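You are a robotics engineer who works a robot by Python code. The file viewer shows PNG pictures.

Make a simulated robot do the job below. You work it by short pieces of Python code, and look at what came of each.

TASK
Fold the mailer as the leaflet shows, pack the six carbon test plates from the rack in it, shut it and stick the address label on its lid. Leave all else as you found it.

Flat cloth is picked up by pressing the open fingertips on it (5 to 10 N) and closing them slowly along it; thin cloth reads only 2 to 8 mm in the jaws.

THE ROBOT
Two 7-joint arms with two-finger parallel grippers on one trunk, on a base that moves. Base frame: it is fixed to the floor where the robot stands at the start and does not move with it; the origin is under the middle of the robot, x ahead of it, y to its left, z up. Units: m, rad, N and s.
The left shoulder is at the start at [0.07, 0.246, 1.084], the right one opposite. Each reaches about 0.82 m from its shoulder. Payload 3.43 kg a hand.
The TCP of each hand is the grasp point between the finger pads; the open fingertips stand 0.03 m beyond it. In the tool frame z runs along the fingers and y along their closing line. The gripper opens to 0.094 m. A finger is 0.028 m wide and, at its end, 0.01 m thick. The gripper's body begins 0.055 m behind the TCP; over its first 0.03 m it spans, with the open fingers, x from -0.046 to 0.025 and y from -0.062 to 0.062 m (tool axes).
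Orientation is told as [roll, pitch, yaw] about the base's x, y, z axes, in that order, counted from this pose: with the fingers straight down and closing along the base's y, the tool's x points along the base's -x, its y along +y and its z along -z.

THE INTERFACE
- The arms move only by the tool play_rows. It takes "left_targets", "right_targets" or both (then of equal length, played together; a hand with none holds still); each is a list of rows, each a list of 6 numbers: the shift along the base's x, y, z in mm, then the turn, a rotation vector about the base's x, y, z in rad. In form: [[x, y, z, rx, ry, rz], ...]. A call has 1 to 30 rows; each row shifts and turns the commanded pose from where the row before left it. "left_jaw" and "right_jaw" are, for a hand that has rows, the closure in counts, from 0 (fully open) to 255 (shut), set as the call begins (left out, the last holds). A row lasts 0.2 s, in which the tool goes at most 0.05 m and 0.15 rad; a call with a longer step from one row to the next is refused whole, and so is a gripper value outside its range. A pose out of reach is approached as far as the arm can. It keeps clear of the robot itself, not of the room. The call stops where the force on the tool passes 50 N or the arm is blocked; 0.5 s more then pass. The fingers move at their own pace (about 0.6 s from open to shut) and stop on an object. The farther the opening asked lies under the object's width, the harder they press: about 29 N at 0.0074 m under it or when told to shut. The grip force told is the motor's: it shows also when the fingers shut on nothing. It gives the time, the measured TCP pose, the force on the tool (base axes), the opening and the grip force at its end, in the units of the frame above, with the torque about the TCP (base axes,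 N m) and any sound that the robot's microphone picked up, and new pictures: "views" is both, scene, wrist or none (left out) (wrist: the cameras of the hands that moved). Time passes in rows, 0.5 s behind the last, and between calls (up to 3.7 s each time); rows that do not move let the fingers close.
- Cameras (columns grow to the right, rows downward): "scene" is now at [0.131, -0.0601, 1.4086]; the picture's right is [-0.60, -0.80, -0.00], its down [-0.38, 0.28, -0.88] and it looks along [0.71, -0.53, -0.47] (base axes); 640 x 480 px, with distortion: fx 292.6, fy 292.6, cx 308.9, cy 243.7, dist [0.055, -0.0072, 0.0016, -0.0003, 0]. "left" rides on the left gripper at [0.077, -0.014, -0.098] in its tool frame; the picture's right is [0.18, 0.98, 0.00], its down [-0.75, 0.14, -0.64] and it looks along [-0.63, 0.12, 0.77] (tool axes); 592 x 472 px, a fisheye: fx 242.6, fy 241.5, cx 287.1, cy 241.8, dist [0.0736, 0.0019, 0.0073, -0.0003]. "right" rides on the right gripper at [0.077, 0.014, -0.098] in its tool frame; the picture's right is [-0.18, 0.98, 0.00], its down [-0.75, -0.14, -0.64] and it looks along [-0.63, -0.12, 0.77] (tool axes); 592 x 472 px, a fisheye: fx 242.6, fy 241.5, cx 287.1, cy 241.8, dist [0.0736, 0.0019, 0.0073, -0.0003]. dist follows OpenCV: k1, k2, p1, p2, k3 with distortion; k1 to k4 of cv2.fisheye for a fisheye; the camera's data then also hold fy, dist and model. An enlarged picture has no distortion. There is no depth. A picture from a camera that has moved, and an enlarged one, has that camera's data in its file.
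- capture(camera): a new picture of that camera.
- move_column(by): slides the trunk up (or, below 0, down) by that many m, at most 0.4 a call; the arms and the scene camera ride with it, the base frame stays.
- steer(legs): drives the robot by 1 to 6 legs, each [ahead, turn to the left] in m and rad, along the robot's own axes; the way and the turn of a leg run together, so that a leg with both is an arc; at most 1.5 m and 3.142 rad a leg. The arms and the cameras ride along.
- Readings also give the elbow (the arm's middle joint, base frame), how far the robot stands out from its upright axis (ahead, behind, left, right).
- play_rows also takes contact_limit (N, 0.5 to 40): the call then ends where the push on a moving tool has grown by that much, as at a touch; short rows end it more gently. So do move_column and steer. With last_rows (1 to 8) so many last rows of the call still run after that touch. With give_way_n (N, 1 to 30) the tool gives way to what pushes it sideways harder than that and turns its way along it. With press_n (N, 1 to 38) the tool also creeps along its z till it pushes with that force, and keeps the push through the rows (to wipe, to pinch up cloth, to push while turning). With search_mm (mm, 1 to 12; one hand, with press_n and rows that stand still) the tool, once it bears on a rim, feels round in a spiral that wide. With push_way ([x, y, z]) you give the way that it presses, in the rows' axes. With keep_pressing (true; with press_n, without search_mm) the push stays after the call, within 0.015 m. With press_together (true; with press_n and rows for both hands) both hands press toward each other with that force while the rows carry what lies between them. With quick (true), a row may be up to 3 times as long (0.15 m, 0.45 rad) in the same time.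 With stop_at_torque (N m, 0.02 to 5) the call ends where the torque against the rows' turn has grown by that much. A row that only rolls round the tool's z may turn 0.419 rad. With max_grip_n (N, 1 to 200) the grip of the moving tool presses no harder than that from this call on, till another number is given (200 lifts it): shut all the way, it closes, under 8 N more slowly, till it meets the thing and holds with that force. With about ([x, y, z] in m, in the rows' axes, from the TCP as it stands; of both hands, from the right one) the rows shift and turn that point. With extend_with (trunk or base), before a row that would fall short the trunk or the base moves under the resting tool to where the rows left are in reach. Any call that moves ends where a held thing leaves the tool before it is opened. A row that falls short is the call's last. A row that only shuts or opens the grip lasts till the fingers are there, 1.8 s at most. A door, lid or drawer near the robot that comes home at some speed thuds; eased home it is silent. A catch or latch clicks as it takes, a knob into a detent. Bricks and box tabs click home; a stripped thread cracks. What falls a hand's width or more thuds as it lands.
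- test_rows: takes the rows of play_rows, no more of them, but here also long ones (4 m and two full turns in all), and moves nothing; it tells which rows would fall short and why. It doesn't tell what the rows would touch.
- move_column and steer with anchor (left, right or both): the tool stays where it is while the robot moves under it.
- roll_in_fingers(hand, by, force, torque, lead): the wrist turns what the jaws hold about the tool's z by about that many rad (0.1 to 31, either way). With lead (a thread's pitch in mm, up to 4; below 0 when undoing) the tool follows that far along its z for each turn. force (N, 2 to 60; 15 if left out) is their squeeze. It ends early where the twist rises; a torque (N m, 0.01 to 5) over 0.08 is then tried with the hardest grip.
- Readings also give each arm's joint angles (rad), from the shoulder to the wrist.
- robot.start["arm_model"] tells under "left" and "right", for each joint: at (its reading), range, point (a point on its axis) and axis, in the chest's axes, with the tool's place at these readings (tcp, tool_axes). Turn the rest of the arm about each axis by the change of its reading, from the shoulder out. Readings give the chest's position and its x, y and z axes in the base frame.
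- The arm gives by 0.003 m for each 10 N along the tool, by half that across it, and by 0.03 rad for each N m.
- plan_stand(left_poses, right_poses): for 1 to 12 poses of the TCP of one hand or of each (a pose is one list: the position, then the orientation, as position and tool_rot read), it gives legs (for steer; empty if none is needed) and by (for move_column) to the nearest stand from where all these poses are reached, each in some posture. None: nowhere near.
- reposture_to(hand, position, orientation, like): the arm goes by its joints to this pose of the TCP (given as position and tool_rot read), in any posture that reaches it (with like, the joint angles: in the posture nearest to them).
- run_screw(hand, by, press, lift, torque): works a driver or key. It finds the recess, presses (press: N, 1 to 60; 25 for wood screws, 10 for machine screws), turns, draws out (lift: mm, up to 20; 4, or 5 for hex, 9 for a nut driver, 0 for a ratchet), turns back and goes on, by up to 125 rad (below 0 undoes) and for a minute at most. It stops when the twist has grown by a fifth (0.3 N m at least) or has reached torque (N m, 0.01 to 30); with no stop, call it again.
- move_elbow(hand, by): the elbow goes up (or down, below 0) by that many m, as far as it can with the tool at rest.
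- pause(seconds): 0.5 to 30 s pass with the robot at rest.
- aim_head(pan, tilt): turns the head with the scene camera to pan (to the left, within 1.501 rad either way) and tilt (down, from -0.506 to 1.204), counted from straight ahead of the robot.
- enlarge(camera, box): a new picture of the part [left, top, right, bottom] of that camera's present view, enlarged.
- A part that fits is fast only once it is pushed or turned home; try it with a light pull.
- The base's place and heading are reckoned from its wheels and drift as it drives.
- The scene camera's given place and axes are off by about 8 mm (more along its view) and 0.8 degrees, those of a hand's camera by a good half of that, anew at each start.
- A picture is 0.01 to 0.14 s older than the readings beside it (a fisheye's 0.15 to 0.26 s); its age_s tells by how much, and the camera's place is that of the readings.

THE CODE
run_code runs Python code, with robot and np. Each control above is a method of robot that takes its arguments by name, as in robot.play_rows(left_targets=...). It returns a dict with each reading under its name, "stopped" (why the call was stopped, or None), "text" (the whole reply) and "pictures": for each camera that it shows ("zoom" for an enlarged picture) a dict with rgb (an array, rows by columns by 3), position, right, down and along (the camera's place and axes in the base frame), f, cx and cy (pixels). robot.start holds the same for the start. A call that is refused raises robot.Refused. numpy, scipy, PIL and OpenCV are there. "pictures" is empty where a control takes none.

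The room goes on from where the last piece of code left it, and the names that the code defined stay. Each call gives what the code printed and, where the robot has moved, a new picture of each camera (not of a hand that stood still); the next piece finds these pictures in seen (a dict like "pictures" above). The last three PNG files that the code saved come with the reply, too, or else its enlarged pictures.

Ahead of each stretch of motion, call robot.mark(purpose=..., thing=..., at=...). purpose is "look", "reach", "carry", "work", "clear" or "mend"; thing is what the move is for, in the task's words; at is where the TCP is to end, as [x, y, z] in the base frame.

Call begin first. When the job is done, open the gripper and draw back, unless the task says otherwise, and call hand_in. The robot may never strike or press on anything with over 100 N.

Request:
begin()

```text
The code runs in /workdir/runs/start0.
time_s: 0.0
left_position: [0.5215, -0.0538, 1.1028]
left_tool_rot: [0.001, 0.001, -0.001]
left_wrist_force: [0.1, 0.2, 0.3]
left_torque: [0.0, 0.02, -0.02]
left_width: 0.0941
left_grasp_force: 0.0
left_joint angles: [2.477, -0.258, 0.665, 0.963, 0.346, -1.819, 1.262]
left_elbow: [0.2574, 0.1551, 1.2872]
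right_position: [0.3654, -0.4592, 1.1476]
right_tool_rot: [0.002, 0.0, 0.0]
right_wrist_force: [0.3, 0.5, 0.9]
right_torque: [0.01, -0.01, 0.0]
right_width: 0.0941
right_grasp_force: 0.0
right_joint angles: [2.96, -0.201, -0.833, 1.766, 0.784, -1.686, -0.353]
right_elbow: [0.1422, -0.2097, 1.3635]
trunk travel left (down, up): [-0.664, 0.176]
robot x, y, heading: [-0.0001, 0.0012, -0.002]
stands out: [0.577, 0.272, 0.313, 0.522]
chest position: [0.0007, 0.0005, 1.084]
chest axes: [[1.0, 0.0, -0.0001], [0.0, 1.0, 0.0002], [0.0001, -0.0002, 1.0]]
head pan, tilt: [-0.637, 0.487]
at 0 s; pictures: scene, right, left
```

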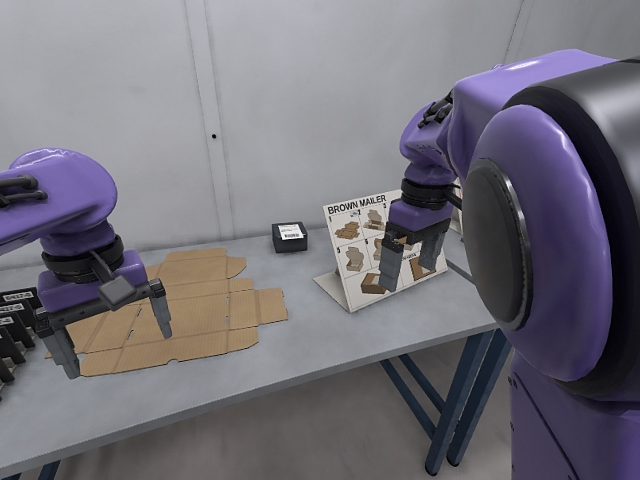

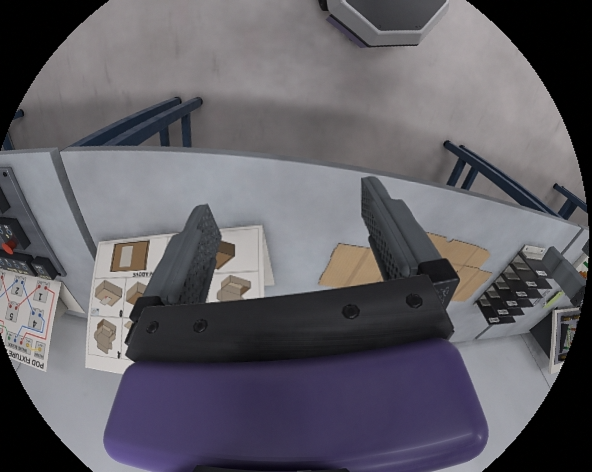

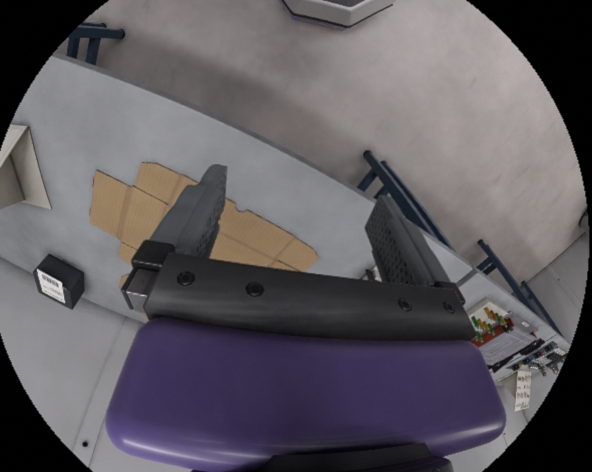

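```python
import json
print({k:(v if k not in('pictures','arm_model','text') else '...') for k,v in robot.start.items()})
print(robot.start['arm_model'])
for k,p in robot.start['pictures'].items():
    print(k,{a:b for a,b in p.items() if a!='rgb'})
r=robot.enlarge(camera='scene',box=[310,180,460,320])
r=robot.enlarge(camera='scene',box=[30,230,310,400])
r=robot.enlarge(camera='right',box=[80,220,280,380])
```

```text
{'stopped': None, 'text': '...', 'time_s': 0.0, 'left_position': [0.5215, -0.0538, 1.1028], 'left_tool_rot': [0.001, 0.001, -0.001], 'left_wrist_force': [0.1, 0.2, 0.3], 'left_torque': [0.0, 0.02, -0.02], 'left_width': 0.0941, 'left_grasp_force': 0.0, 'left_joint angles': [2.477, -0.258, 0.665, 0.963, 0.346, -1.819, 1.262], 'left_elbow': [0.2574, 0.1551, 1.2872], 'right_position': [0.3654, -0.4592, 1.1476], 'right_tool_rot': [0.002, 0.0, 0.0], 'right_wrist_force': [0.3, 0.5, 0.9], 'right_torque': [0.01, -0.01, 0.0], 'right_width': 0.0941, 'right_grasp_force': 0.0, 'right_joint angles': [2.96, -0.201, -0.833, 1.766, 0.784, -1.686, -0.353], 'right_elbow': [0.1422, -0.2097, 1.3635], 'trunk travel left (down, up)': [-0.664, 0.176], 'robot x, y, heading': [-0.0001, 0.0012, -0.002], 'stands out': [0.577, 0.272, 0.313, 0.522], 'chest position': [0.0007, 0.0005, 1.084], 'chest axes': [[1.0, 0.0, -0.0001], [0.0, 1.0, 0.0002], [0.0001, -0.0002, 1.0]], 'head pan, tilt': [-0.637, 0.487], 'pictures': '...', 'arm_model': '...'}
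{'left': {'at': [2.47715, -0.25813, 0.66532, 0.9636, 0.34592, -1.81828, 1.2617], 'range': [[-1.15192, 2.96706], [-0.40143, 2.56563], [-2.56563, 2.56563], [0.03491, 2.51327], [-2.86234, 2.86234], [-2.86234, 2.86234], [-3.00197, 3.00197]], 'point': [[0.0699, 0.1772, 0.0], [0.0699, 0.2464, 0.0], [0.1216, 0.2243, 0.0662], [0.258, 0.1549, 0.2024], [0.346, 0.0907, 0.2242], [0.5209, -0.0539, 0.2093], [0.5209, -0.0539, 0.1543]], 'axis': [[0.0, -1.0, 0.0002], [-0.7873, 0.0001, 0.6166], [-0.5961, 0.2551, -0.7613], [0.6098, 0.7606, -0.2227], [-0.769, 0.6358, 0.0657], [-0.8252, -0.2631, 0.4998], [-0.0006, 0.0005, 1.0]], 'slides': [False, False, False, False, False, False, False], 'tcp': [0.521, -0.054, 0.0193], 'tool_axes': [[-1.0, 0.0001, -0.0006], [0.0001, 1.0, -0.0005], [0.0006, -0.0005, -1.0]]}, 'right': {'at': [2.96008, -0.20054, -0.83305, 1.7661, 0.78383, -1.68529, -0.35291], 'range': [[-1.15192, 2.96706], [-0.40143, 2.56563], [-2.56563, 2.56563], [0.03491, 2.51327], [-2.86234, 2.86234], [-2.86234, 2.86234], [-3.00197, 3.00197]], 'point': [[0.0699, -0.1769, 0.0001], [0.0699, -0.2461, 0.0001], [0.0852, -0.2288, 0.0838], [0.1415, -0.2099, 0.2799], [0.2192, -0.2885, 0.2905], [0.3649, -0.4591, 0.2533], [0.3649, -0.4592, 0.1983]], 'axis': [[0.0, -1.0, 0.0002], [0.9836, 0.0, -0.1804], [0.1768, 0.1994, 0.9638], [0.7037, 0.6591, -0.2654], [0.6408, -0.7501, -0.1638], [-0.2987, -0.8129, -0.5], [0.0007, -0.0005, -1.0]], 'slides': [False, False, False, False, False, False, False], 'tcp': [0.365, -0.4592, 0.0633], 'tool_axes': [[-1.0, -0.0003, -0.0007], [-0.0003, 1.0, -0.0005], [0.0007, -0.0005, -1.0]]}}
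scene {'position': array([ 0.131 , -0.0601,  1.4086]), 'right': array([-5.952e-01, -8.036e-01, -1.000e-04]), 'down': array([-0.376 ,  0.2785, -0.8838]), 'along': array([ 0.7102, -0.526 , -0.4679]), 'f': 292.6, 'cx': 308.9, 'cy': 243.7, 'fy': 292.6, 'dist': array([ 0.055 , -0.0072,  0.0016, -0.0003,  0.    ]), 'model': 'radial', 'age_s': 0.02}
right {'position': array([ 0.2888, -0.4438,  1.2457]), 'right': array([1.841e-01, 9.830e-01, 2.000e-04]), 'down': array([ 0.7542, -0.1413,  0.6412]), 'along': array([ 0.6304, -0.1179, -0.7673]), 'f': 242.6, 'cx': 287.1, 'cy': 241.8, 'fy': 241.5, 'dist': array([ 0.0736,  0.0019,  0.0073, -0.0003]), 'model': 'fisheye', 'age_s': 0.179}
left {'position': array([ 0.4431, -0.0687,  1.2   ]), 'right': array([-0.1842,  0.9829, -0.0014]), 'down': array([0.753 , 0.1419, 0.6426]), 'along': array([ 0.6318,  0.1173, -0.7662]), 'f': 242.6, 'cx': 287.1, 'cy': 241.8, 'fy': 241.5, 'dist': array([ 0.0736,  0.0019,  0.0073, -0.0003]), 'model': 'fisheye', 'age_s': 0.165}
at 0 s; pictures: 002_zoom.png, 003_zoom.png, 004_zoom.png
```

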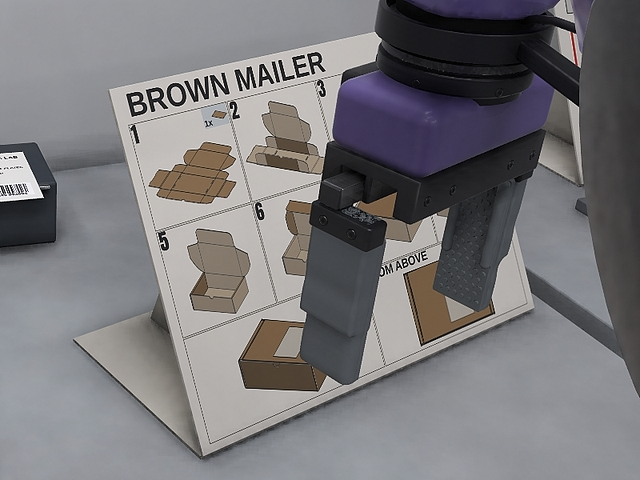

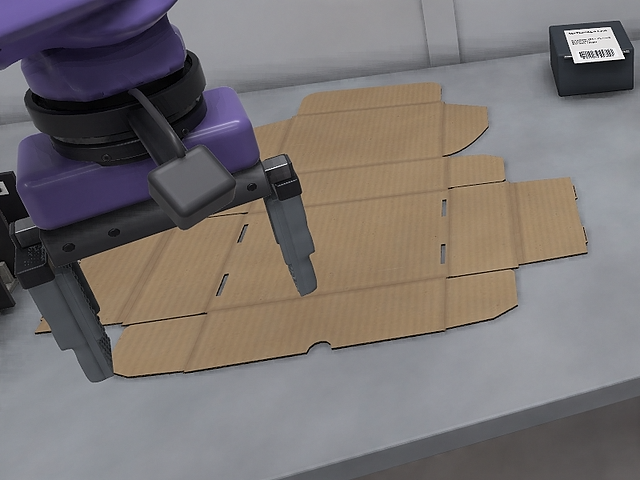

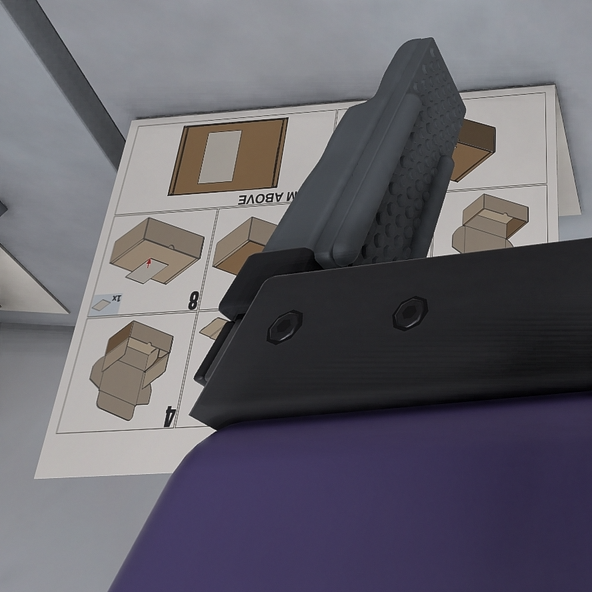

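```python
import cv2, pickle
from PIL import Image, ImageDraw
from scipy.spatial.transform import Rotation as Rot
np.set_printoptions(precision=4,suppress=True,linewidth=150)
def KD(p):
    K=np.array([[p['f'],0,p['cx']],[0,p.get('fy',p['f']),p['cy']],[0,0,1.]])
    return K,np.array(p.get('dist',[0,0,0,0,0]),float)
def camR(p): return np.array([p['right'],p['down'],p['along']])
def ray(p,uv):
    K,D=KD(p); uv=np.array(uv,float).reshape(-1,1,2)
    if p.get('model')=='fisheye': n=cv2.fisheye.undistortPoints(uv,K,D.reshape(4,1))
    elif p.get('model')=='radial': n=cv2.undistortPointsIter(uv,K,D,None,None,(3,50,1e-9))
    else: n=(uv-K[:2,2])/np.array([K[0,0],K[1,1]])
    n=n.reshape(-1,2); d=np.c_[n,np.ones(len(n))]@camR(p)
    d/=np.linalg.norm(d,axis=1)[:,None]
    return d
def proj(p,X):
    X=np.array(X,float).reshape(-1,3); c=(X-p['position'])@camR(p).T
    K,D=KD(p)
    if p.get('model')=='fisheye':
        r=np.hypot(c[:,0],c[:,1]); th=np.arctan2(r,c[:,2]); td=th*(1+D[0]*th**2+D[1]*th**4+D[2]*th**6+D[3]*th**8)
        n=c[:,:2]*(td/np.maximum(r,1e-9))[:,None]
    elif p.get('model')=='radial':
        x,y=c[:,0]/c[:,2],c[:,1]/c[:,2]; r2=x*x+y*y; k=1+D[0]*r2+D[1]*r2**2+D[4]*r2**3
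        n=np.c_[x*k+2*D[2]*x*y+D[3]*(r2+2*x*x), y*k+D[2]*(r2+2*y*y)+2*D[3]*x*y]
    else: n=c[:,:2]/c[:,2:]
    return n*np.array([K[0,0],K[1,1]])+K[:2,2]
def onz(p,uv,z):
    d=ray(p,uv); t=(z-p['position'][2])/d[:,2]
    return p['position']+d*t[:,None]
def tri(obs):
    A=np.zeros((3,3));b=np.zeros(3)
    for p,uv in obs:
        d=ray(p,uv)[0]; M=np.eye(3)-np.outer(d,d); A+=M; b+=M@p['position']
    X=np.linalg.solve(A,b)
    return X,[float(np.linalg.norm(np.cross(X-p['position'],ray(p,uv)[0]))) for p,uv in obs]
P={}
for k,p in robot.start['pictures'].items(): P['s_'+k]=p
r=robot.enlarge(camera='left',box=[70,140,330,330]); P['zl0']=r['pictures']['zoom']; print({a:b for a,b in P['zl0'].items() if a!='rgb'})
robot.mark(purpose='look',thing='rack and mailer',at=robot.start['left_position'])
r=robot.aim_head(pan=0.1,tilt=0.65); P['h1']=r['pictures']['scene']
print(r['text'])
```

```text
{'position': array([ 0.4431, -0.0687,  1.2   ]), 'right': array([-0.1842,  0.9829, -0.0014]), 'down': array([0.753 , 0.1419, 0.6426]), 'along': array([ 0.6318,  0.1173, -0.7662]), 'f': 426.5, 'cx': 512.1, 'cy': 313.6, 'age_s': 0.165}
time_s: 1.5
left_position: [0.5215, -0.0538, 1.1028]
left_tool_rot: [0.001, 0.001, -0.001]
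left_wrist_force: [0.1, 0.1, 0.4]
left_torque: [-0.01, 0.03, 0.01]
left_width: 0.0941
left_grasp_force: 0.1
left_joint angles: [2.477, -0.258, 0.665, 0.963, 0.346, -1.819, 1.262]
left_elbow: [0.2574, 0.1551, 1.2872]
right_position: [0.3654, -0.4592, 1.1476]
right_tool_rot: [0.002, 0.0, 0.0]
right_wrist_force: [0.0, 0.1, 0.5]
right_torque: [0.0, 0.01, -0.07]
right_width: 0.0941
right_grasp_force: 0.1
right_joint angles: [2.96, -0.201, -0.833, 1.766, 0.784, -1.686, -0.353]
right_elbow: [0.1422, -0.2097, 1.3635]
trunk travel left (down, up): [-0.664, 0.176]
robot x, y, heading: [-0.0001, 0.0012, -0.002]
stands out: [0.577, 0.272, 0.313, 0.522]
chest position: [0.0007, 0.0005, 1.084]
chest axes: [[1.0, 0.0, -0.0001], [0.0, 1.0, 0.0002], [0.0001, -0.0002, 1.0]]
head pan, tilt: [0.101, 0.651]
at 1 s; pictures: scene, 005_zoom.png
```

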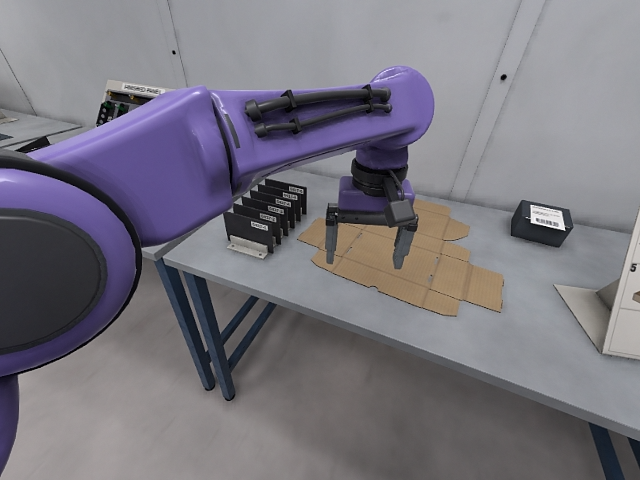

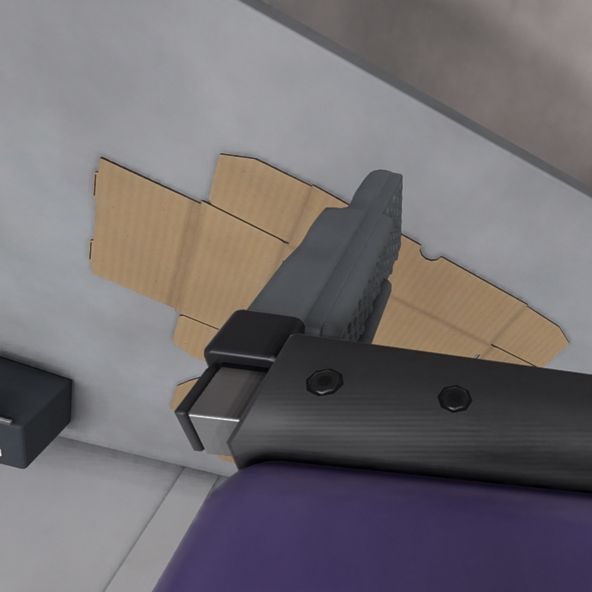

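```python
r=robot.enlarge(camera='scene',box=[200,165,340,270]); P['z_rack']=r['pictures']['zoom']
r=robot.enlarge(camera='scene',box=[290,175,520,345]); P['z_blank']=r['pictures']['zoom']
r=robot.enlarge(camera='scene',box=[490,180,595,260]); P['z_label']=r['pictures']['zoom']
```

```text
at 1 s; pictures: 008_zoom.png, 009_zoom.png, 010_zoom.png
```

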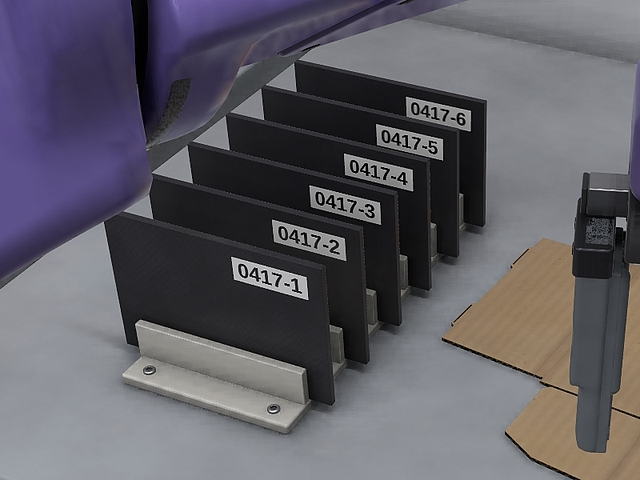

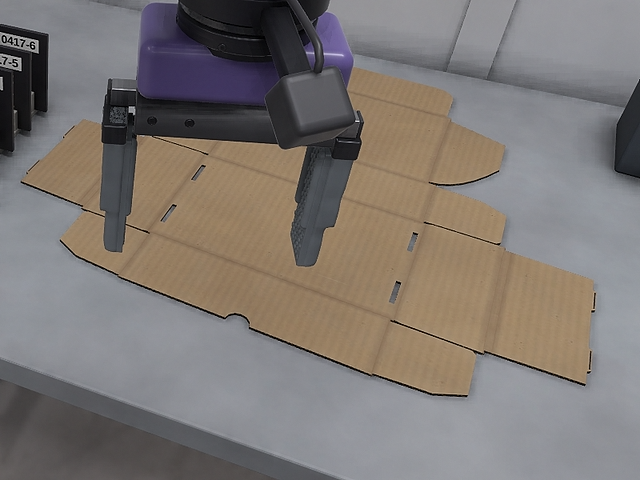

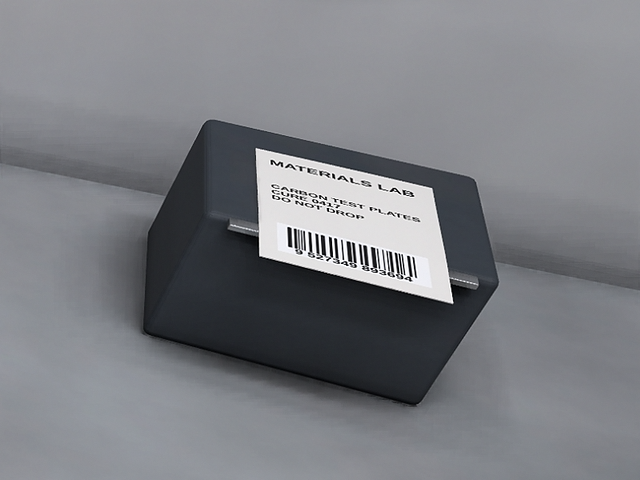

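```python
for a,b in [((586,384),(101,158)),((595,279),(91,273)),((467,396),(220,154)),((60,240),(569,341)),((238,315),(430,259)),((373,375),(313,186))]:
    print(tri([(P['z_blank'],a),(P['zl0'],b)]))
```

```text
(array([ 0.6262, -0.3714,  0.8617]), [0.0032869813843575645, 0.003286981384357697])
(array([ 0.7471, -0.4238,  0.8674]), [0.004733341833755447, 0.004733341833755551])
(array([ 0.6007, -0.271 ,  0.8681]), [0.0011176191613662075, 0.0011176191613662054])
(array([0.7701, 0.0627, 0.8486]), [0.00838800430968214, 0.008388004309682257])
(array([ 0.6593, -0.0994,  0.8806]), [0.003396328852396289, 0.0033963288523963004])
(array([ 0.6114, -0.2003,  0.8729]), [0.0004035858658291476, 0.0004035858658291544])
at 1 s; pictures: none, as the robot has not moved
```

```python
def topview(p,z,o,yaw,xr,yr,s=2000):
    # table frame: u ahead (up in picture), v to left
    c,sn=np.cos(yaw),np.sin(yaw)
    us=np.arange(xr[1],xr[0],-1/s); vs=np.arange(yr[1],yr[0],-1/s)
    V,U=np.meshgrid(vs,us)
    X=np.stack([o[0]+c*U-sn*V,o[1]+sn*U+c*V,np.full_like(U,z)],-1).reshape(-1,3)
    uv=proj(p,X).astype(np.float32); bad=((X-p['position'])@p['along'])<0.01
    uv[bad]=-10
    uv=uv.reshape(U.shape+(2,))
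    return cv2.remap(np.ascontiguousarray(p['rgb']),uv[...,0],uv[...,1],cv2.INTER_CUBIC)
E=onz(P['h1'],[(165,260),(400,344),(639,431)],0.865); print(E)
d=E[2]-E[0]; print(np.arctan2(d[1],d[0])+np.pi/2)
yaw=np.arctan2(d[1],d[0])+np.pi/2
im=topview(P['h1'],0.865,(0,0),yaw,(0.4,1.25),(-0.5,0.8),1000)
Image.fromarray(im).save('top.png')
im=topview(P['s_scene'],0.865,(0,0),yaw,(0.4,1.25),(-0.7,0.6),1000)
Image.fromarray(im).save('top2.png')
```

```text
[[ 0.7217  0.4641  0.865 ]
 [ 0.5178 -0.1394  0.865 ]
 [ 0.4071 -0.4828  0.865 ]]
-0.3208466507550316
at 1 s; pictures: top.png, top2.png
```

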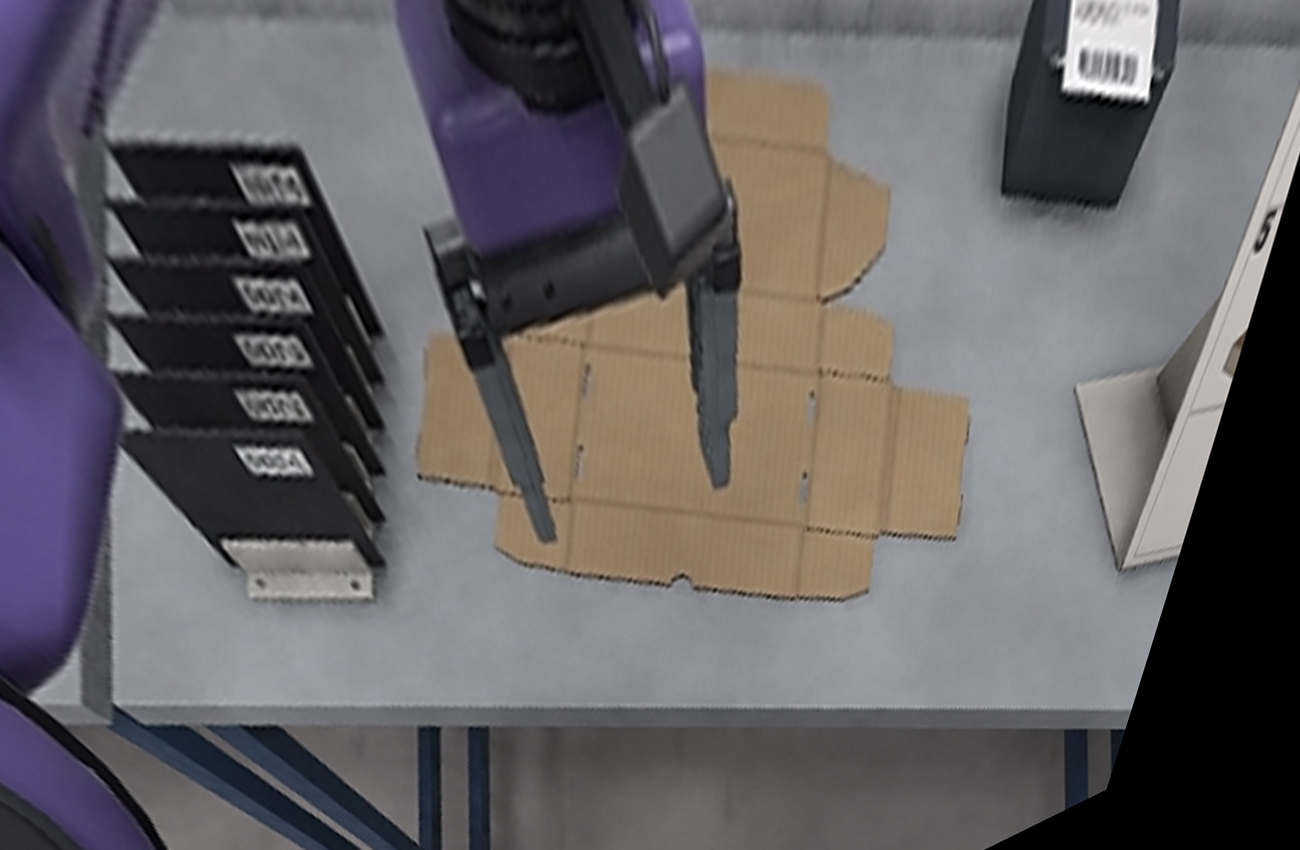

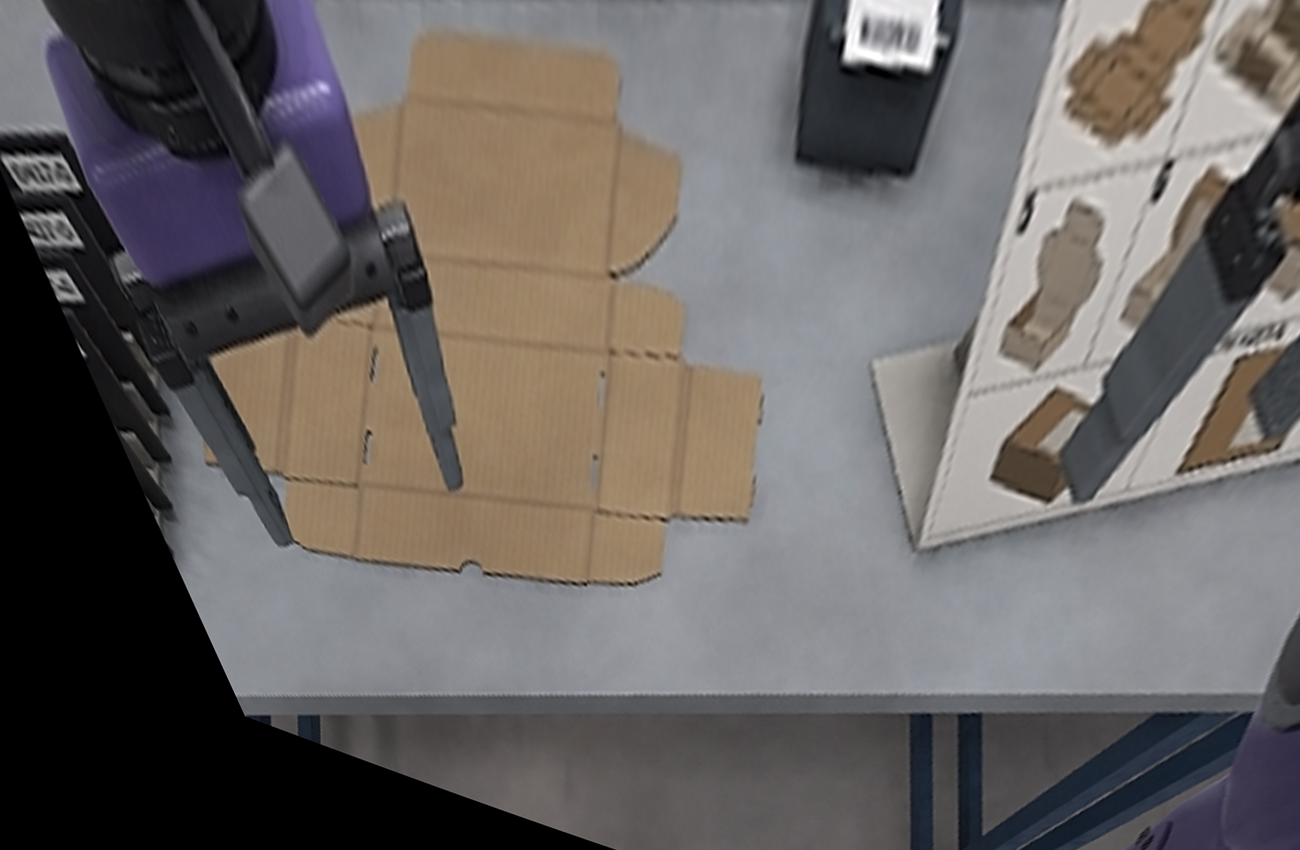

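```python
TY=-0.321
def toT(X):
    X=np.atleast_2d(X); c,s=np.cos(TY),np.sin(TY)
    return np.c_[c*X[:,0]+s*X[:,1],-s*X[:,0]+c*X[:,1],X[:,2]]
print('legs',toT(onz(P['h1'],[(228,398),(208,388)],0)),toT(onz(P['s_scene'],[(431,474),(453,463)],0)))
print('leaflet top',[ (toT(tri([(P['s_scene'],a),(P['s_right'],b)])[0])) for a,b in [((351,313),(263,225))]])
print(toT(onz(P['s_scene'],[(351,313),(448,270),(312,279)],0.865)))
AM=robot.start['arm_model']
def fk(hand,q,full=False):
    m=AM[hand]; R=np.eye(3); t=np.zeros(3); pts=[];axs=[]
    for i in range(7):
        p=np.array(m['point'][i]);a=np.array(m['axis'][i]);a=a/np.linalg.norm(a)
        pts.append(R@p+t);axs.append(R@a)
        Ri=Rot.from_rotvec(a*(q[i]-m['at'][i])).as_matrix()
        t=t+R@(p-Ri@p); R=R@Ri
    tcp=R@np.array(m['tcp'])+t; T=R@np.array(m['tool_axes']).T
    return (tcp,T,np.array(pts),np.array(axs)) if full else (tcp,T)
for h in ('left','right'):
    print(fk(h,np.zeros(7),True))
r=robot.enlarge(camera='right',box=[85,225,185,305])
r=robot.enlarge(camera='right',box=[80,290,160,375])
r=robot.enlarge(camera='scene',box=[420,255,520,330])
```

```text
legs [[0.5855 0.664  0.    ]
 [0.5854 0.7781 0.    ]] [[ 0.6121 -0.6934  0.    ]
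 [ 0.6177 -0.8075  0.    ]]
leaflet top [array([[ 0.724 , -0.3374,  0.8325]])]
[[ 0.6985 -0.3187  0.865 ]
 [ 0.7946 -0.721   0.865 ]
 [ 0.8843 -0.2689  0.865 ]]
(array([ 0.0701,  0.2463, -0.8141]), array([[-1.    ,  0.0001,  0.0002],
       [ 0.0001,  1.    , -0.0001],
       [-0.0002, -0.0001, -1.    ]]), array([[ 0.0699,  0.1772,  0.    ],
       [ 0.0699,  0.2464, -0.    ],
       [ 0.07  ,  0.2464, -0.0869],
       [ 0.0403,  0.2465, -0.2896],
       [ 0.07  ,  0.2464, -0.3966],
       [ 0.0701,  0.2464, -0.6241],
       [ 0.07  ,  0.2464, -0.6791]]), array([[ 0.    , -1.    ,  0.0002],
       [ 1.    , -0.    ,  0.    ],
       [-0.0001,  0.0002,  1.    ],
       [-0.    ,  1.    , -0.0001],
       [-0.0002,  0.0001,  1.    ],
       [-0.0001, -0.8659,  0.5003],
       [-0.0002,  0.0001,  1.    ]]))
(array([ 0.07  , -0.2462, -0.8139]), array([[-1.    ,  0.    ,  0.0001],
       [ 0.    ,  1.    , -0.0002],
       [-0.0001, -0.0002, -1.    ]]), array([[ 0.0699, -0.1769,  0.0001],
       [ 0.0699, -0.2461,  0.0001],
       [ 0.07  , -0.2461, -0.0867],
       [ 0.0403, -0.2461, -0.2894],
       [ 0.0699, -0.2461, -0.3964],
       [ 0.07  , -0.2462, -0.6239],
       [ 0.0699, -0.2463, -0.6789]]), array([[ 0.    , -1.    ,  0.0002],
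       [-1.    ,  0.    , -0.0001],
       [ 0.0001, -0.0002, -1.    ],
       [-0.    ,  1.    , -0.0002],
       [ 0.    , -0.0002, -1.    ],
       [ 0.    , -0.866 , -0.5   ],
       [ 0.0001, -0.0002, -1.    ]]))
at 1 s; pictures: 011_zoom.png, 012_zoom.png, 013_zoom.png
```

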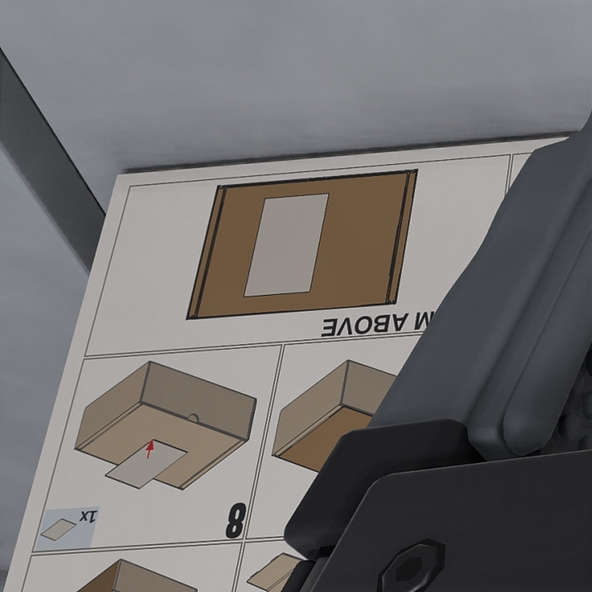

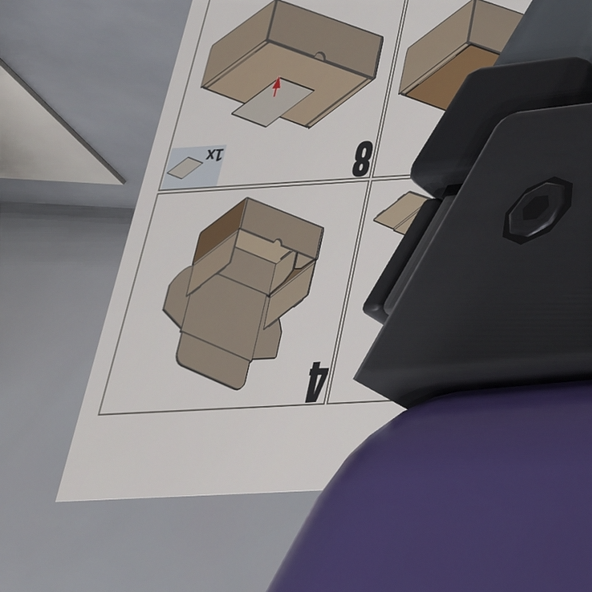

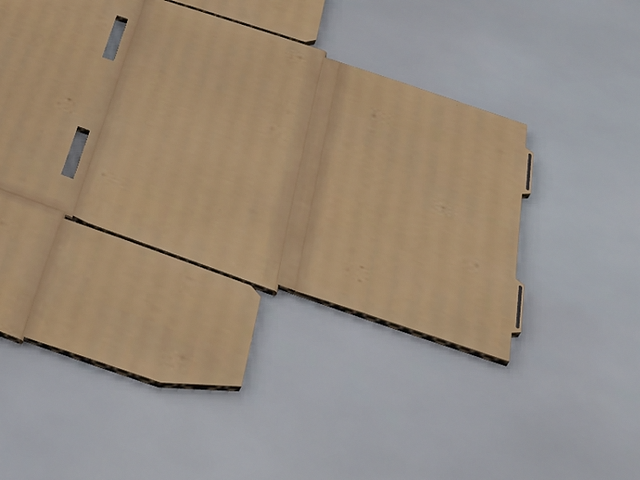

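```python
from scipy.optimize import least_squares
R0=np.diag([-1.,1,-1])
def rpy2R(rpy): return Rot.from_euler('xyz',rpy).as_matrix()@R0
def R2rpy(R): return Rot.from_matrix(R@R0.T).as_euler('xyz')
def ik(hand,p,R,q0,iters=60,w=0.0):
    lo,hi=np.array(AM[hand]['range']).T; q=np.clip(np.array(q0,float),lo+.03,hi-.03)
    for it in range(iters):
        t,T,pts,ax=fk(hand,q,True)
        e=np.r_[p-t,0.25*Rot.from_matrix(R@T.T).as_rotvec()]
        if np.linalg.norm(e)<3e-4: return q,True
        J=np.r_[np.cross(ax,t-pts).T,0.25*ax.T]
        act=np.ones(7,bool)
        for k in range(3):
            Ja=J*act; dq=Ja.T@np.linalg.solve(Ja@Ja.T+1e-4*np.eye(6),e)
            bad=((q+dq<lo+.03)&(dq<0)&(q<lo+.035))|((q+dq>hi-.03)&(dq>0)&(q>hi-.035))
            if not bad.any(): break
            act&=~bad
        m=np.abs(dq).max()
        if m>0.4: dq*=0.4/m
        q=np.clip(q+dq,lo+.03,hi-.03)
    return q,False
def frameZ(zdir,xhint):
    z=np.array(zdir,float);z/=np.linalg.norm(z); x=np.array(xhint,float); x-=z*(x@z); x/=np.linalg.norm(x)
    return np.c_[x,np.cross(z,x),z]
rng=np.random.default_rng(0)
def iks(hand,p,R,n=14):
    lo,hi=np.array(AM[hand]['range']).T; out=[]
    for i in range(n):
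        q,ok=ik(hand,p,R,rng.uniform(lo,hi),40)
        if ok: out.append(q)
    return out
import time;t0=time.time()
for D in (0.48,0.55):
  for zc in (1.084,1.16,1.24):
    res=[]
    for nm,p,zd,xh in [('hold',(D,0.03,0.895),(0,0,-1),(-1,0,0)),('side',(D,0.29,0.885),(0,-1,-1),(0,0,1)),('front',(D-0.17,0,0.885),(1,0,-1),(0,0,1)),('back',(D+0.12,0.19,0.885),(0,-1,-1),(0,0,1)),('lid',(D+0.2,0.0,0.96),(0,0,-1),(-1,0,0)),('lidup',(D+0.09,0.0,1.12),(0,-1,-0.5),(0,0,1)),('rack6',(D+0.08,0.42,0.96),(0,0,-1),(0,1,0))]:
        s=iks('left',np.array(p)-[0,0,zc],frameZ(zd,xh),8); res.append((nm,len(s)))
    print(D,zc,res,time.time()-t0)
```

```text
0.48 1.084 [('hold', 2), ('side', 5), ('front', 4), ('back', 3), ('lid', 0), ('lidup', 4), ('rack6', 5)] 2.1339681148529053
0.48 1.16 [('hold', 5), ('side', 7), ('front', 5), ('back', 5), ('lid', 0), ('lidup', 7), ('rack6', 5)] 3.7728147506713867
0.48 1.24 [('hold', 3), ('side', 5), ('front', 4), ('back', 7), ('lid', 0), ('lidup', 2), ('rack6', 5)] 5.683316946029663
0.55 1.084 [('hold', 3), ('side', 4), ('front', 5), ('back', 2), ('lid', 0), ('lidup', 1), ('rack6', 4)] 7.868175983428955
0.55 1.16 [('hold', 4), ('side', 4), ('front', 3), ('back', 4), ('lid', 0), ('lidup', 5), ('rack6', 4)] 9.884940385818481
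0.55 1.24 [('hold', 2), ('side', 5), ('front', 4), ('back', 0), ('lid', 0), ('lidup', 5), ('rack6', 5)] 12.060083150863647
at 1 s; pictures: none, as the robot has not moved
```

```python
def onplane(p,uv,o,n):
    d=ray(p,uv); n=np.array(n,float); t=((np.array(o)-p['position'])@n)/(d@n); return p['position']+d*t[:,None]
A=onz(P['s_scene'],[(351,313),(312,279)],0.865); n=np.cross(A[1]-A[0],[0,0,1])
print(toT(onplane(P['s_scene'],[(322,207)],A[0],n)))
r=robot.enlarge(camera='scene',box=[295,215,395,295]); P['za']=r['pictures']['zoom']
r=robot.enlarge(camera='scene',box=[365,255,465,330]); P['zb']=r['pictures']['zoom']
r=robot.enlarge(camera='scene',box=[400,190,500,265]); P['zc']=r['pictures']['zoom']
```

```text
[[ 0.8396 -0.2809  1.1266]]
at 1 s; pictures: 014_zoom.png, 015_zoom.png, 016_zoom.png
```

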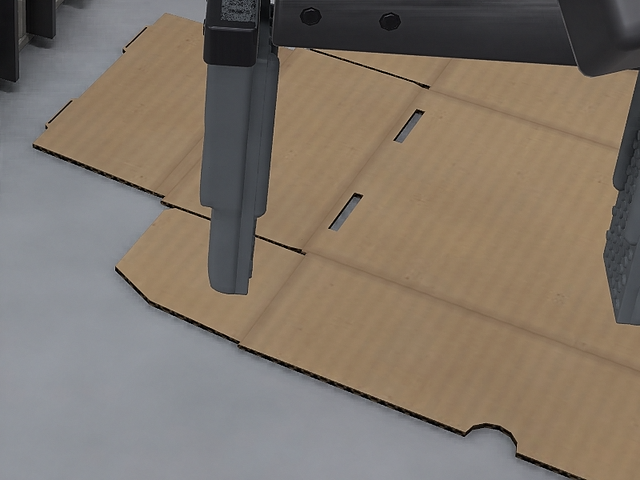

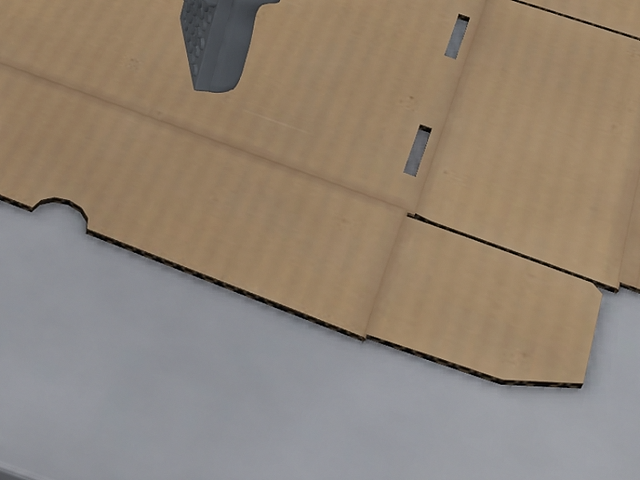

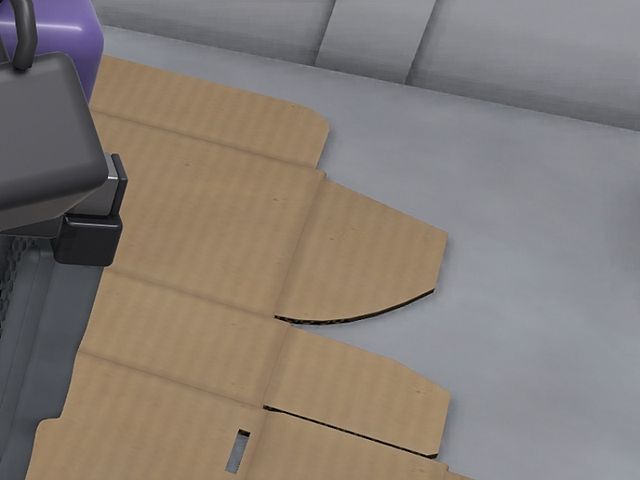

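```python
def swivel_family(hand,p,R,n=40):
    s=iks(hand,p,R,n); out=[]
    for q in s:
        e=fk(hand,q,True)[2][3]; out.append((q,e))
    out.sort(key=lambda a:(np.sign(a[0][5]),a[1][2]))
    return out
for h,p in (('left',(0.40,0.27,-0.05)),('right',(0.40,-0.27,-0.05))):
    print(h)
    for q,e in swivel_family(h,np.array(p),R0,30): print(np.round(q,2),np.round(e,3))
print(robot.test_rows(left_targets=[[-120,320,0,0,0,0]],right_targets=[[35,190,-45,0,0,0]])['text'])
```

```text
left
[ 1.35  1.15  2.25  2.12 -0.2  -2.74  2.17] [ 0.21   0.501 -0.012]
[ 1.37  1.15  2.24  2.12 -0.22 -2.72  2.15] [ 0.209  0.502 -0.01 ]
[ 1.89  1.23  1.66  2.12 -0.4  -2.34  1.8 ] [0.187 0.51  0.041]
[-0.47  2.02 -2.35  2.12 -0.46 -1.94  1.45] [0.154 0.498 0.12 ]
[1.33 1.14 2.28 2.12 0.54 2.77 2.91] [ 0.211  0.501 -0.015]
[1.33 1.14 2.28 2.12 0.54 2.77 2.91] [ 0.211  0.501 -0.015]
[1.36 1.15 2.24 2.12 0.59 2.72 2.95] [ 0.209  0.502 -0.011]
[ 2.43  1.19  1.07  2.12  1.28  2.08 -2.97] [0.166 0.506 0.09 ]
[ 2.44  1.19  1.06  2.12  1.28  2.07 -2.97] [0.166 0.506 0.091]
[ 2.44  1.19  1.06  2.12  1.28  2.07 -2.97] [0.166 0.506 0.091]
[-0.7   1.95 -2.08  2.12  1.28  2.07 -2.97] [0.166 0.506 0.091]
[ 2.44  1.19  1.06  2.12  1.28  2.07 -2.97] [0.166 0.506 0.091]
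[ 2.44  1.19  1.06  2.12  1.28  2.07 -2.97] [0.166 0.506 0.091]
[ 2.44  1.19  1.06  2.12  1.28  2.07 -2.97] [0.166 0.506 0.091]
[-0.5   2.01 -2.31  2.12  1.41  1.96 -2.95] [0.156 0.499 0.116]
[-0.32  2.1  -2.52  2.12  1.55  1.82 -2.94] [0.144 0.487 0.146]
right
[ 1.3   1.13  2.31  2.12 -0.14 -2.82  2.24] [ 0.213 -0.499 -0.019]
[ 1.35  1.15  2.25  2.12 -0.2  -2.74  2.16] [ 0.21  -0.501 -0.012]
[ 1.39  1.16  2.21  2.12 -0.24 -2.69  2.12] [ 0.208 -0.502 -0.007]
[-1.12  1.91 -1.62  2.12 -0.42 -2.27  1.74] [ 0.182 -0.51   0.052]
[-1.12  1.91 -1.62  2.12 -0.42 -2.27  1.74] [ 0.182 -0.51   0.052]
[-1.12  1.91 -1.63  2.12 -0.42 -2.27  1.74] [ 0.181 -0.51   0.053]
[-1.11  1.91 -1.63  2.12 -0.42 -2.27  1.74] [ 0.181 -0.51   0.053]
[ 2.66  1.12  0.8   2.12 -0.46 -1.94  1.46] [ 0.154 -0.498  0.119]
[1.33 1.14 2.28 2.12 0.54 2.77 2.91] [ 0.211 -0.5   -0.015]
[ 2.44  1.19  1.05  2.12  1.28  2.07 -2.97] [ 0.165 -0.505  0.092]
[ 2.45  1.19  1.05  2.12  1.28  2.07 -2.97] [ 0.165 -0.505  0.092]
[ 2.93  0.95  0.49  2.12  1.67  1.71 -2.94] [ 0.134 -0.473  0.171]
right hand would fall short: row 1 (row 1: the arm would meet the robot's body; short by 0.144 m and 0.0 rad; another posture of the arm reaches the last pose; with extend_with the robot looks for a place from which the rows are in reach)
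at 1 s; pictures: scene
```

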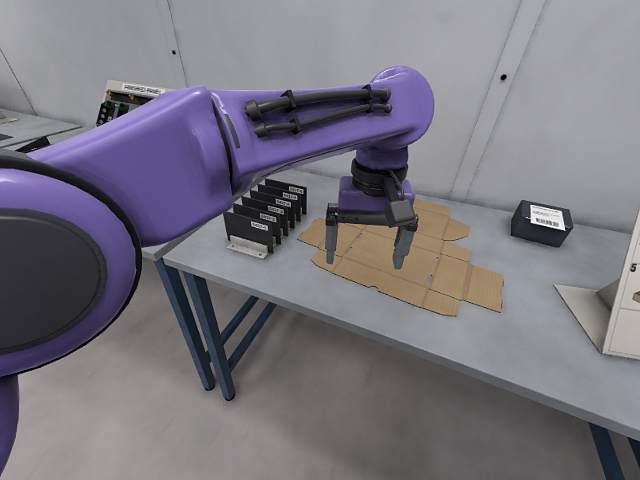

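```python
for h,p in (('left',(0.40,0.25,-0.12)),('right',(0.40,-0.25,-0.12))):
    q,ok=ik(h,np.array(p),R0,[1.7,1.1,1.7,2.1,-0.4,-2.0,1.7]); print(q,ok,fk(h,q,True)[2][3])
qready=q
def brief(r):
    for h in ('left','right'):
        print(h[0],'p',r[h+'_position'],'rot',r[h+'_tool_rot'],'F',r[h+'_wrist_force'],'T',r[h+'_torque'],'w',r[h+'_width'],'g',r[h+'_grasp_force'],'q',r[h+'_joint angles'])
    known=('time_s','left_','right_','trunk','robot x','stands','chest','head')
    ex=[l for l in r['text'].split('\n') if not l.startswith(known)]
    print('t',r['time_s'],'stopped',r['stopped'],'chest',r['chest position'],ex)
robot.mark(purpose='reach',thing='mailer',at=[0.40,0.25,1.11])
r=robot.move_column(by=0.14); brief(r)
r=robot.reposture_to(hand='left',position=[0.40,0.25,1.11],orientation=[0,0,0],like=list(qready)); brief(r)
robot.mark(purpose='reach',thing='mailer',at=[0.40,-0.25,1.11])
r=robot.reposture_to(hand='right',position=[0.40,-0.25,1.11],orientation=[0,0,0],like=list(qready)); brief(r)
S=r
```

```text
[ 1.7056  1.2305  1.6497  2.2039 -0.6858 -2.1154  1.7114] True [0.193  0.5095 0.0191]
[ 1.705   1.2317  1.6499  2.204  -0.6864 -2.115   1.7103] True [ 0.1927 -0.5093  0.0192]
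l p [0.5215, -0.054, 1.2414] rot [0.001, 0.001, -0.001] F [-0.5, 0.0, -1.3] T [-0.01, 0.03, 0.02] w 0.0941 g 0.2 q [2.475, -0.26, 0.663, 0.963, 0.346, -1.815, 1.26]
r p [0.3657, -0.4591, 1.2864] rot [0.002, 0.0, 0.002] F [-0.3, 0.7, 0.8] T [-0.03, -0.01, -0.04] w 0.0941 g 0.0 q [2.96, -0.199, -0.833, 1.768, 0.782, -1.681, -0.356]
t 3.6 stopped None chest [0.0008, -0.0001, 1.2237] []
l p [0.4, 0.2494, 1.1093] rot [0.0, 0.003, -0.001] F [-0.6, 0.5, 0.1] T [-0.01, 0.01, -0.01] w 0.0941 g 0.1 q [1.744, 1.227, 1.62, 2.197, -0.667, -2.119, 1.709]
r p [0.3649, -0.4589, 1.2865] rot [0.002, 0.0, 0.0] F [-1.1, -0.5, 0.1] T [0.02, 0.02, 0.02] w 0.0941 g 0.1 q [2.96, -0.199, -0.831, 1.77, 0.78, -1.677, -0.356]
t 6.8 stopped None chest [0.0001, -0.0005, 1.2264] []
l p [0.3999, 0.2493, 1.1093] rot [0.0, 0.004, -0.001] F [0.4, 1.1, -0.4] T [-0.02, -0.02, 0.03] w 0.0941 g 0.1 q [1.745, 1.227, 1.62, 2.196, -0.665, -2.121, 1.71]
r p [0.4007, -0.2499, 1.1099] rot [-0.002, 0.002, -0.003] F [-0.4, 0.6, 1.0] T [-0.01, 0.03, -0.01] w 0.0941 g 0.1 q [1.763, 1.227, 1.6, 2.197, -0.67, -2.11, 1.709]
t 10.8 stopped None chest [-0.0001, -0.0004, 1.2263] []
at 11 s; pictures: scene, right, left
```

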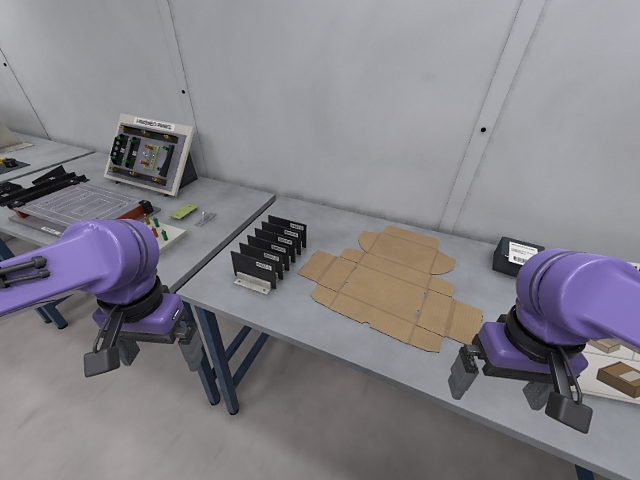

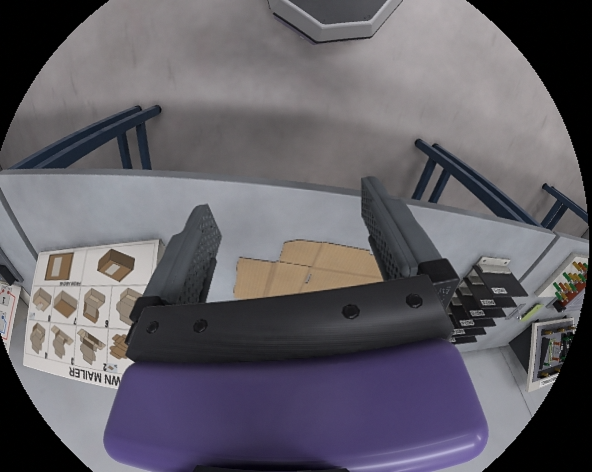

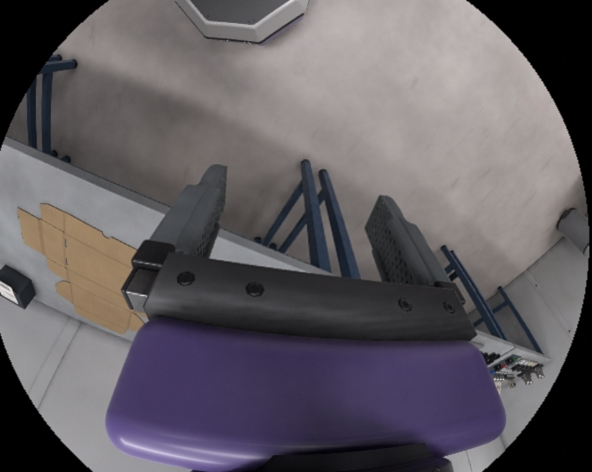

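```python
P['h2']=seen['scene'];P['r2']=seen['right'];P['l2']=seen['left']
r=robot.enlarge(camera='scene',box=[290,215,490,365]); P['zb2']=r['pictures']['zoom']
r=robot.enlarge(camera='right',box=[15,235,170,395]); P['zlf']=r['pictures']['zoom']
Image.fromarray(P['zb2']['rgb']).save('a.png')
Image.fromarray(P['zlf']['rgb'][::-1,::-1]).resize((1184,1184),Image.LANCZOS).save('b.png')
r=robot.enlarge(camera='left',box=[10,190,150,340]); P['zl2']=r['pictures']['zoom']
Image.fromarray(P['zl2']['rgb']).save('c.png')
```

```text
at 11 s; pictures: a.png, b.png, c.png
```

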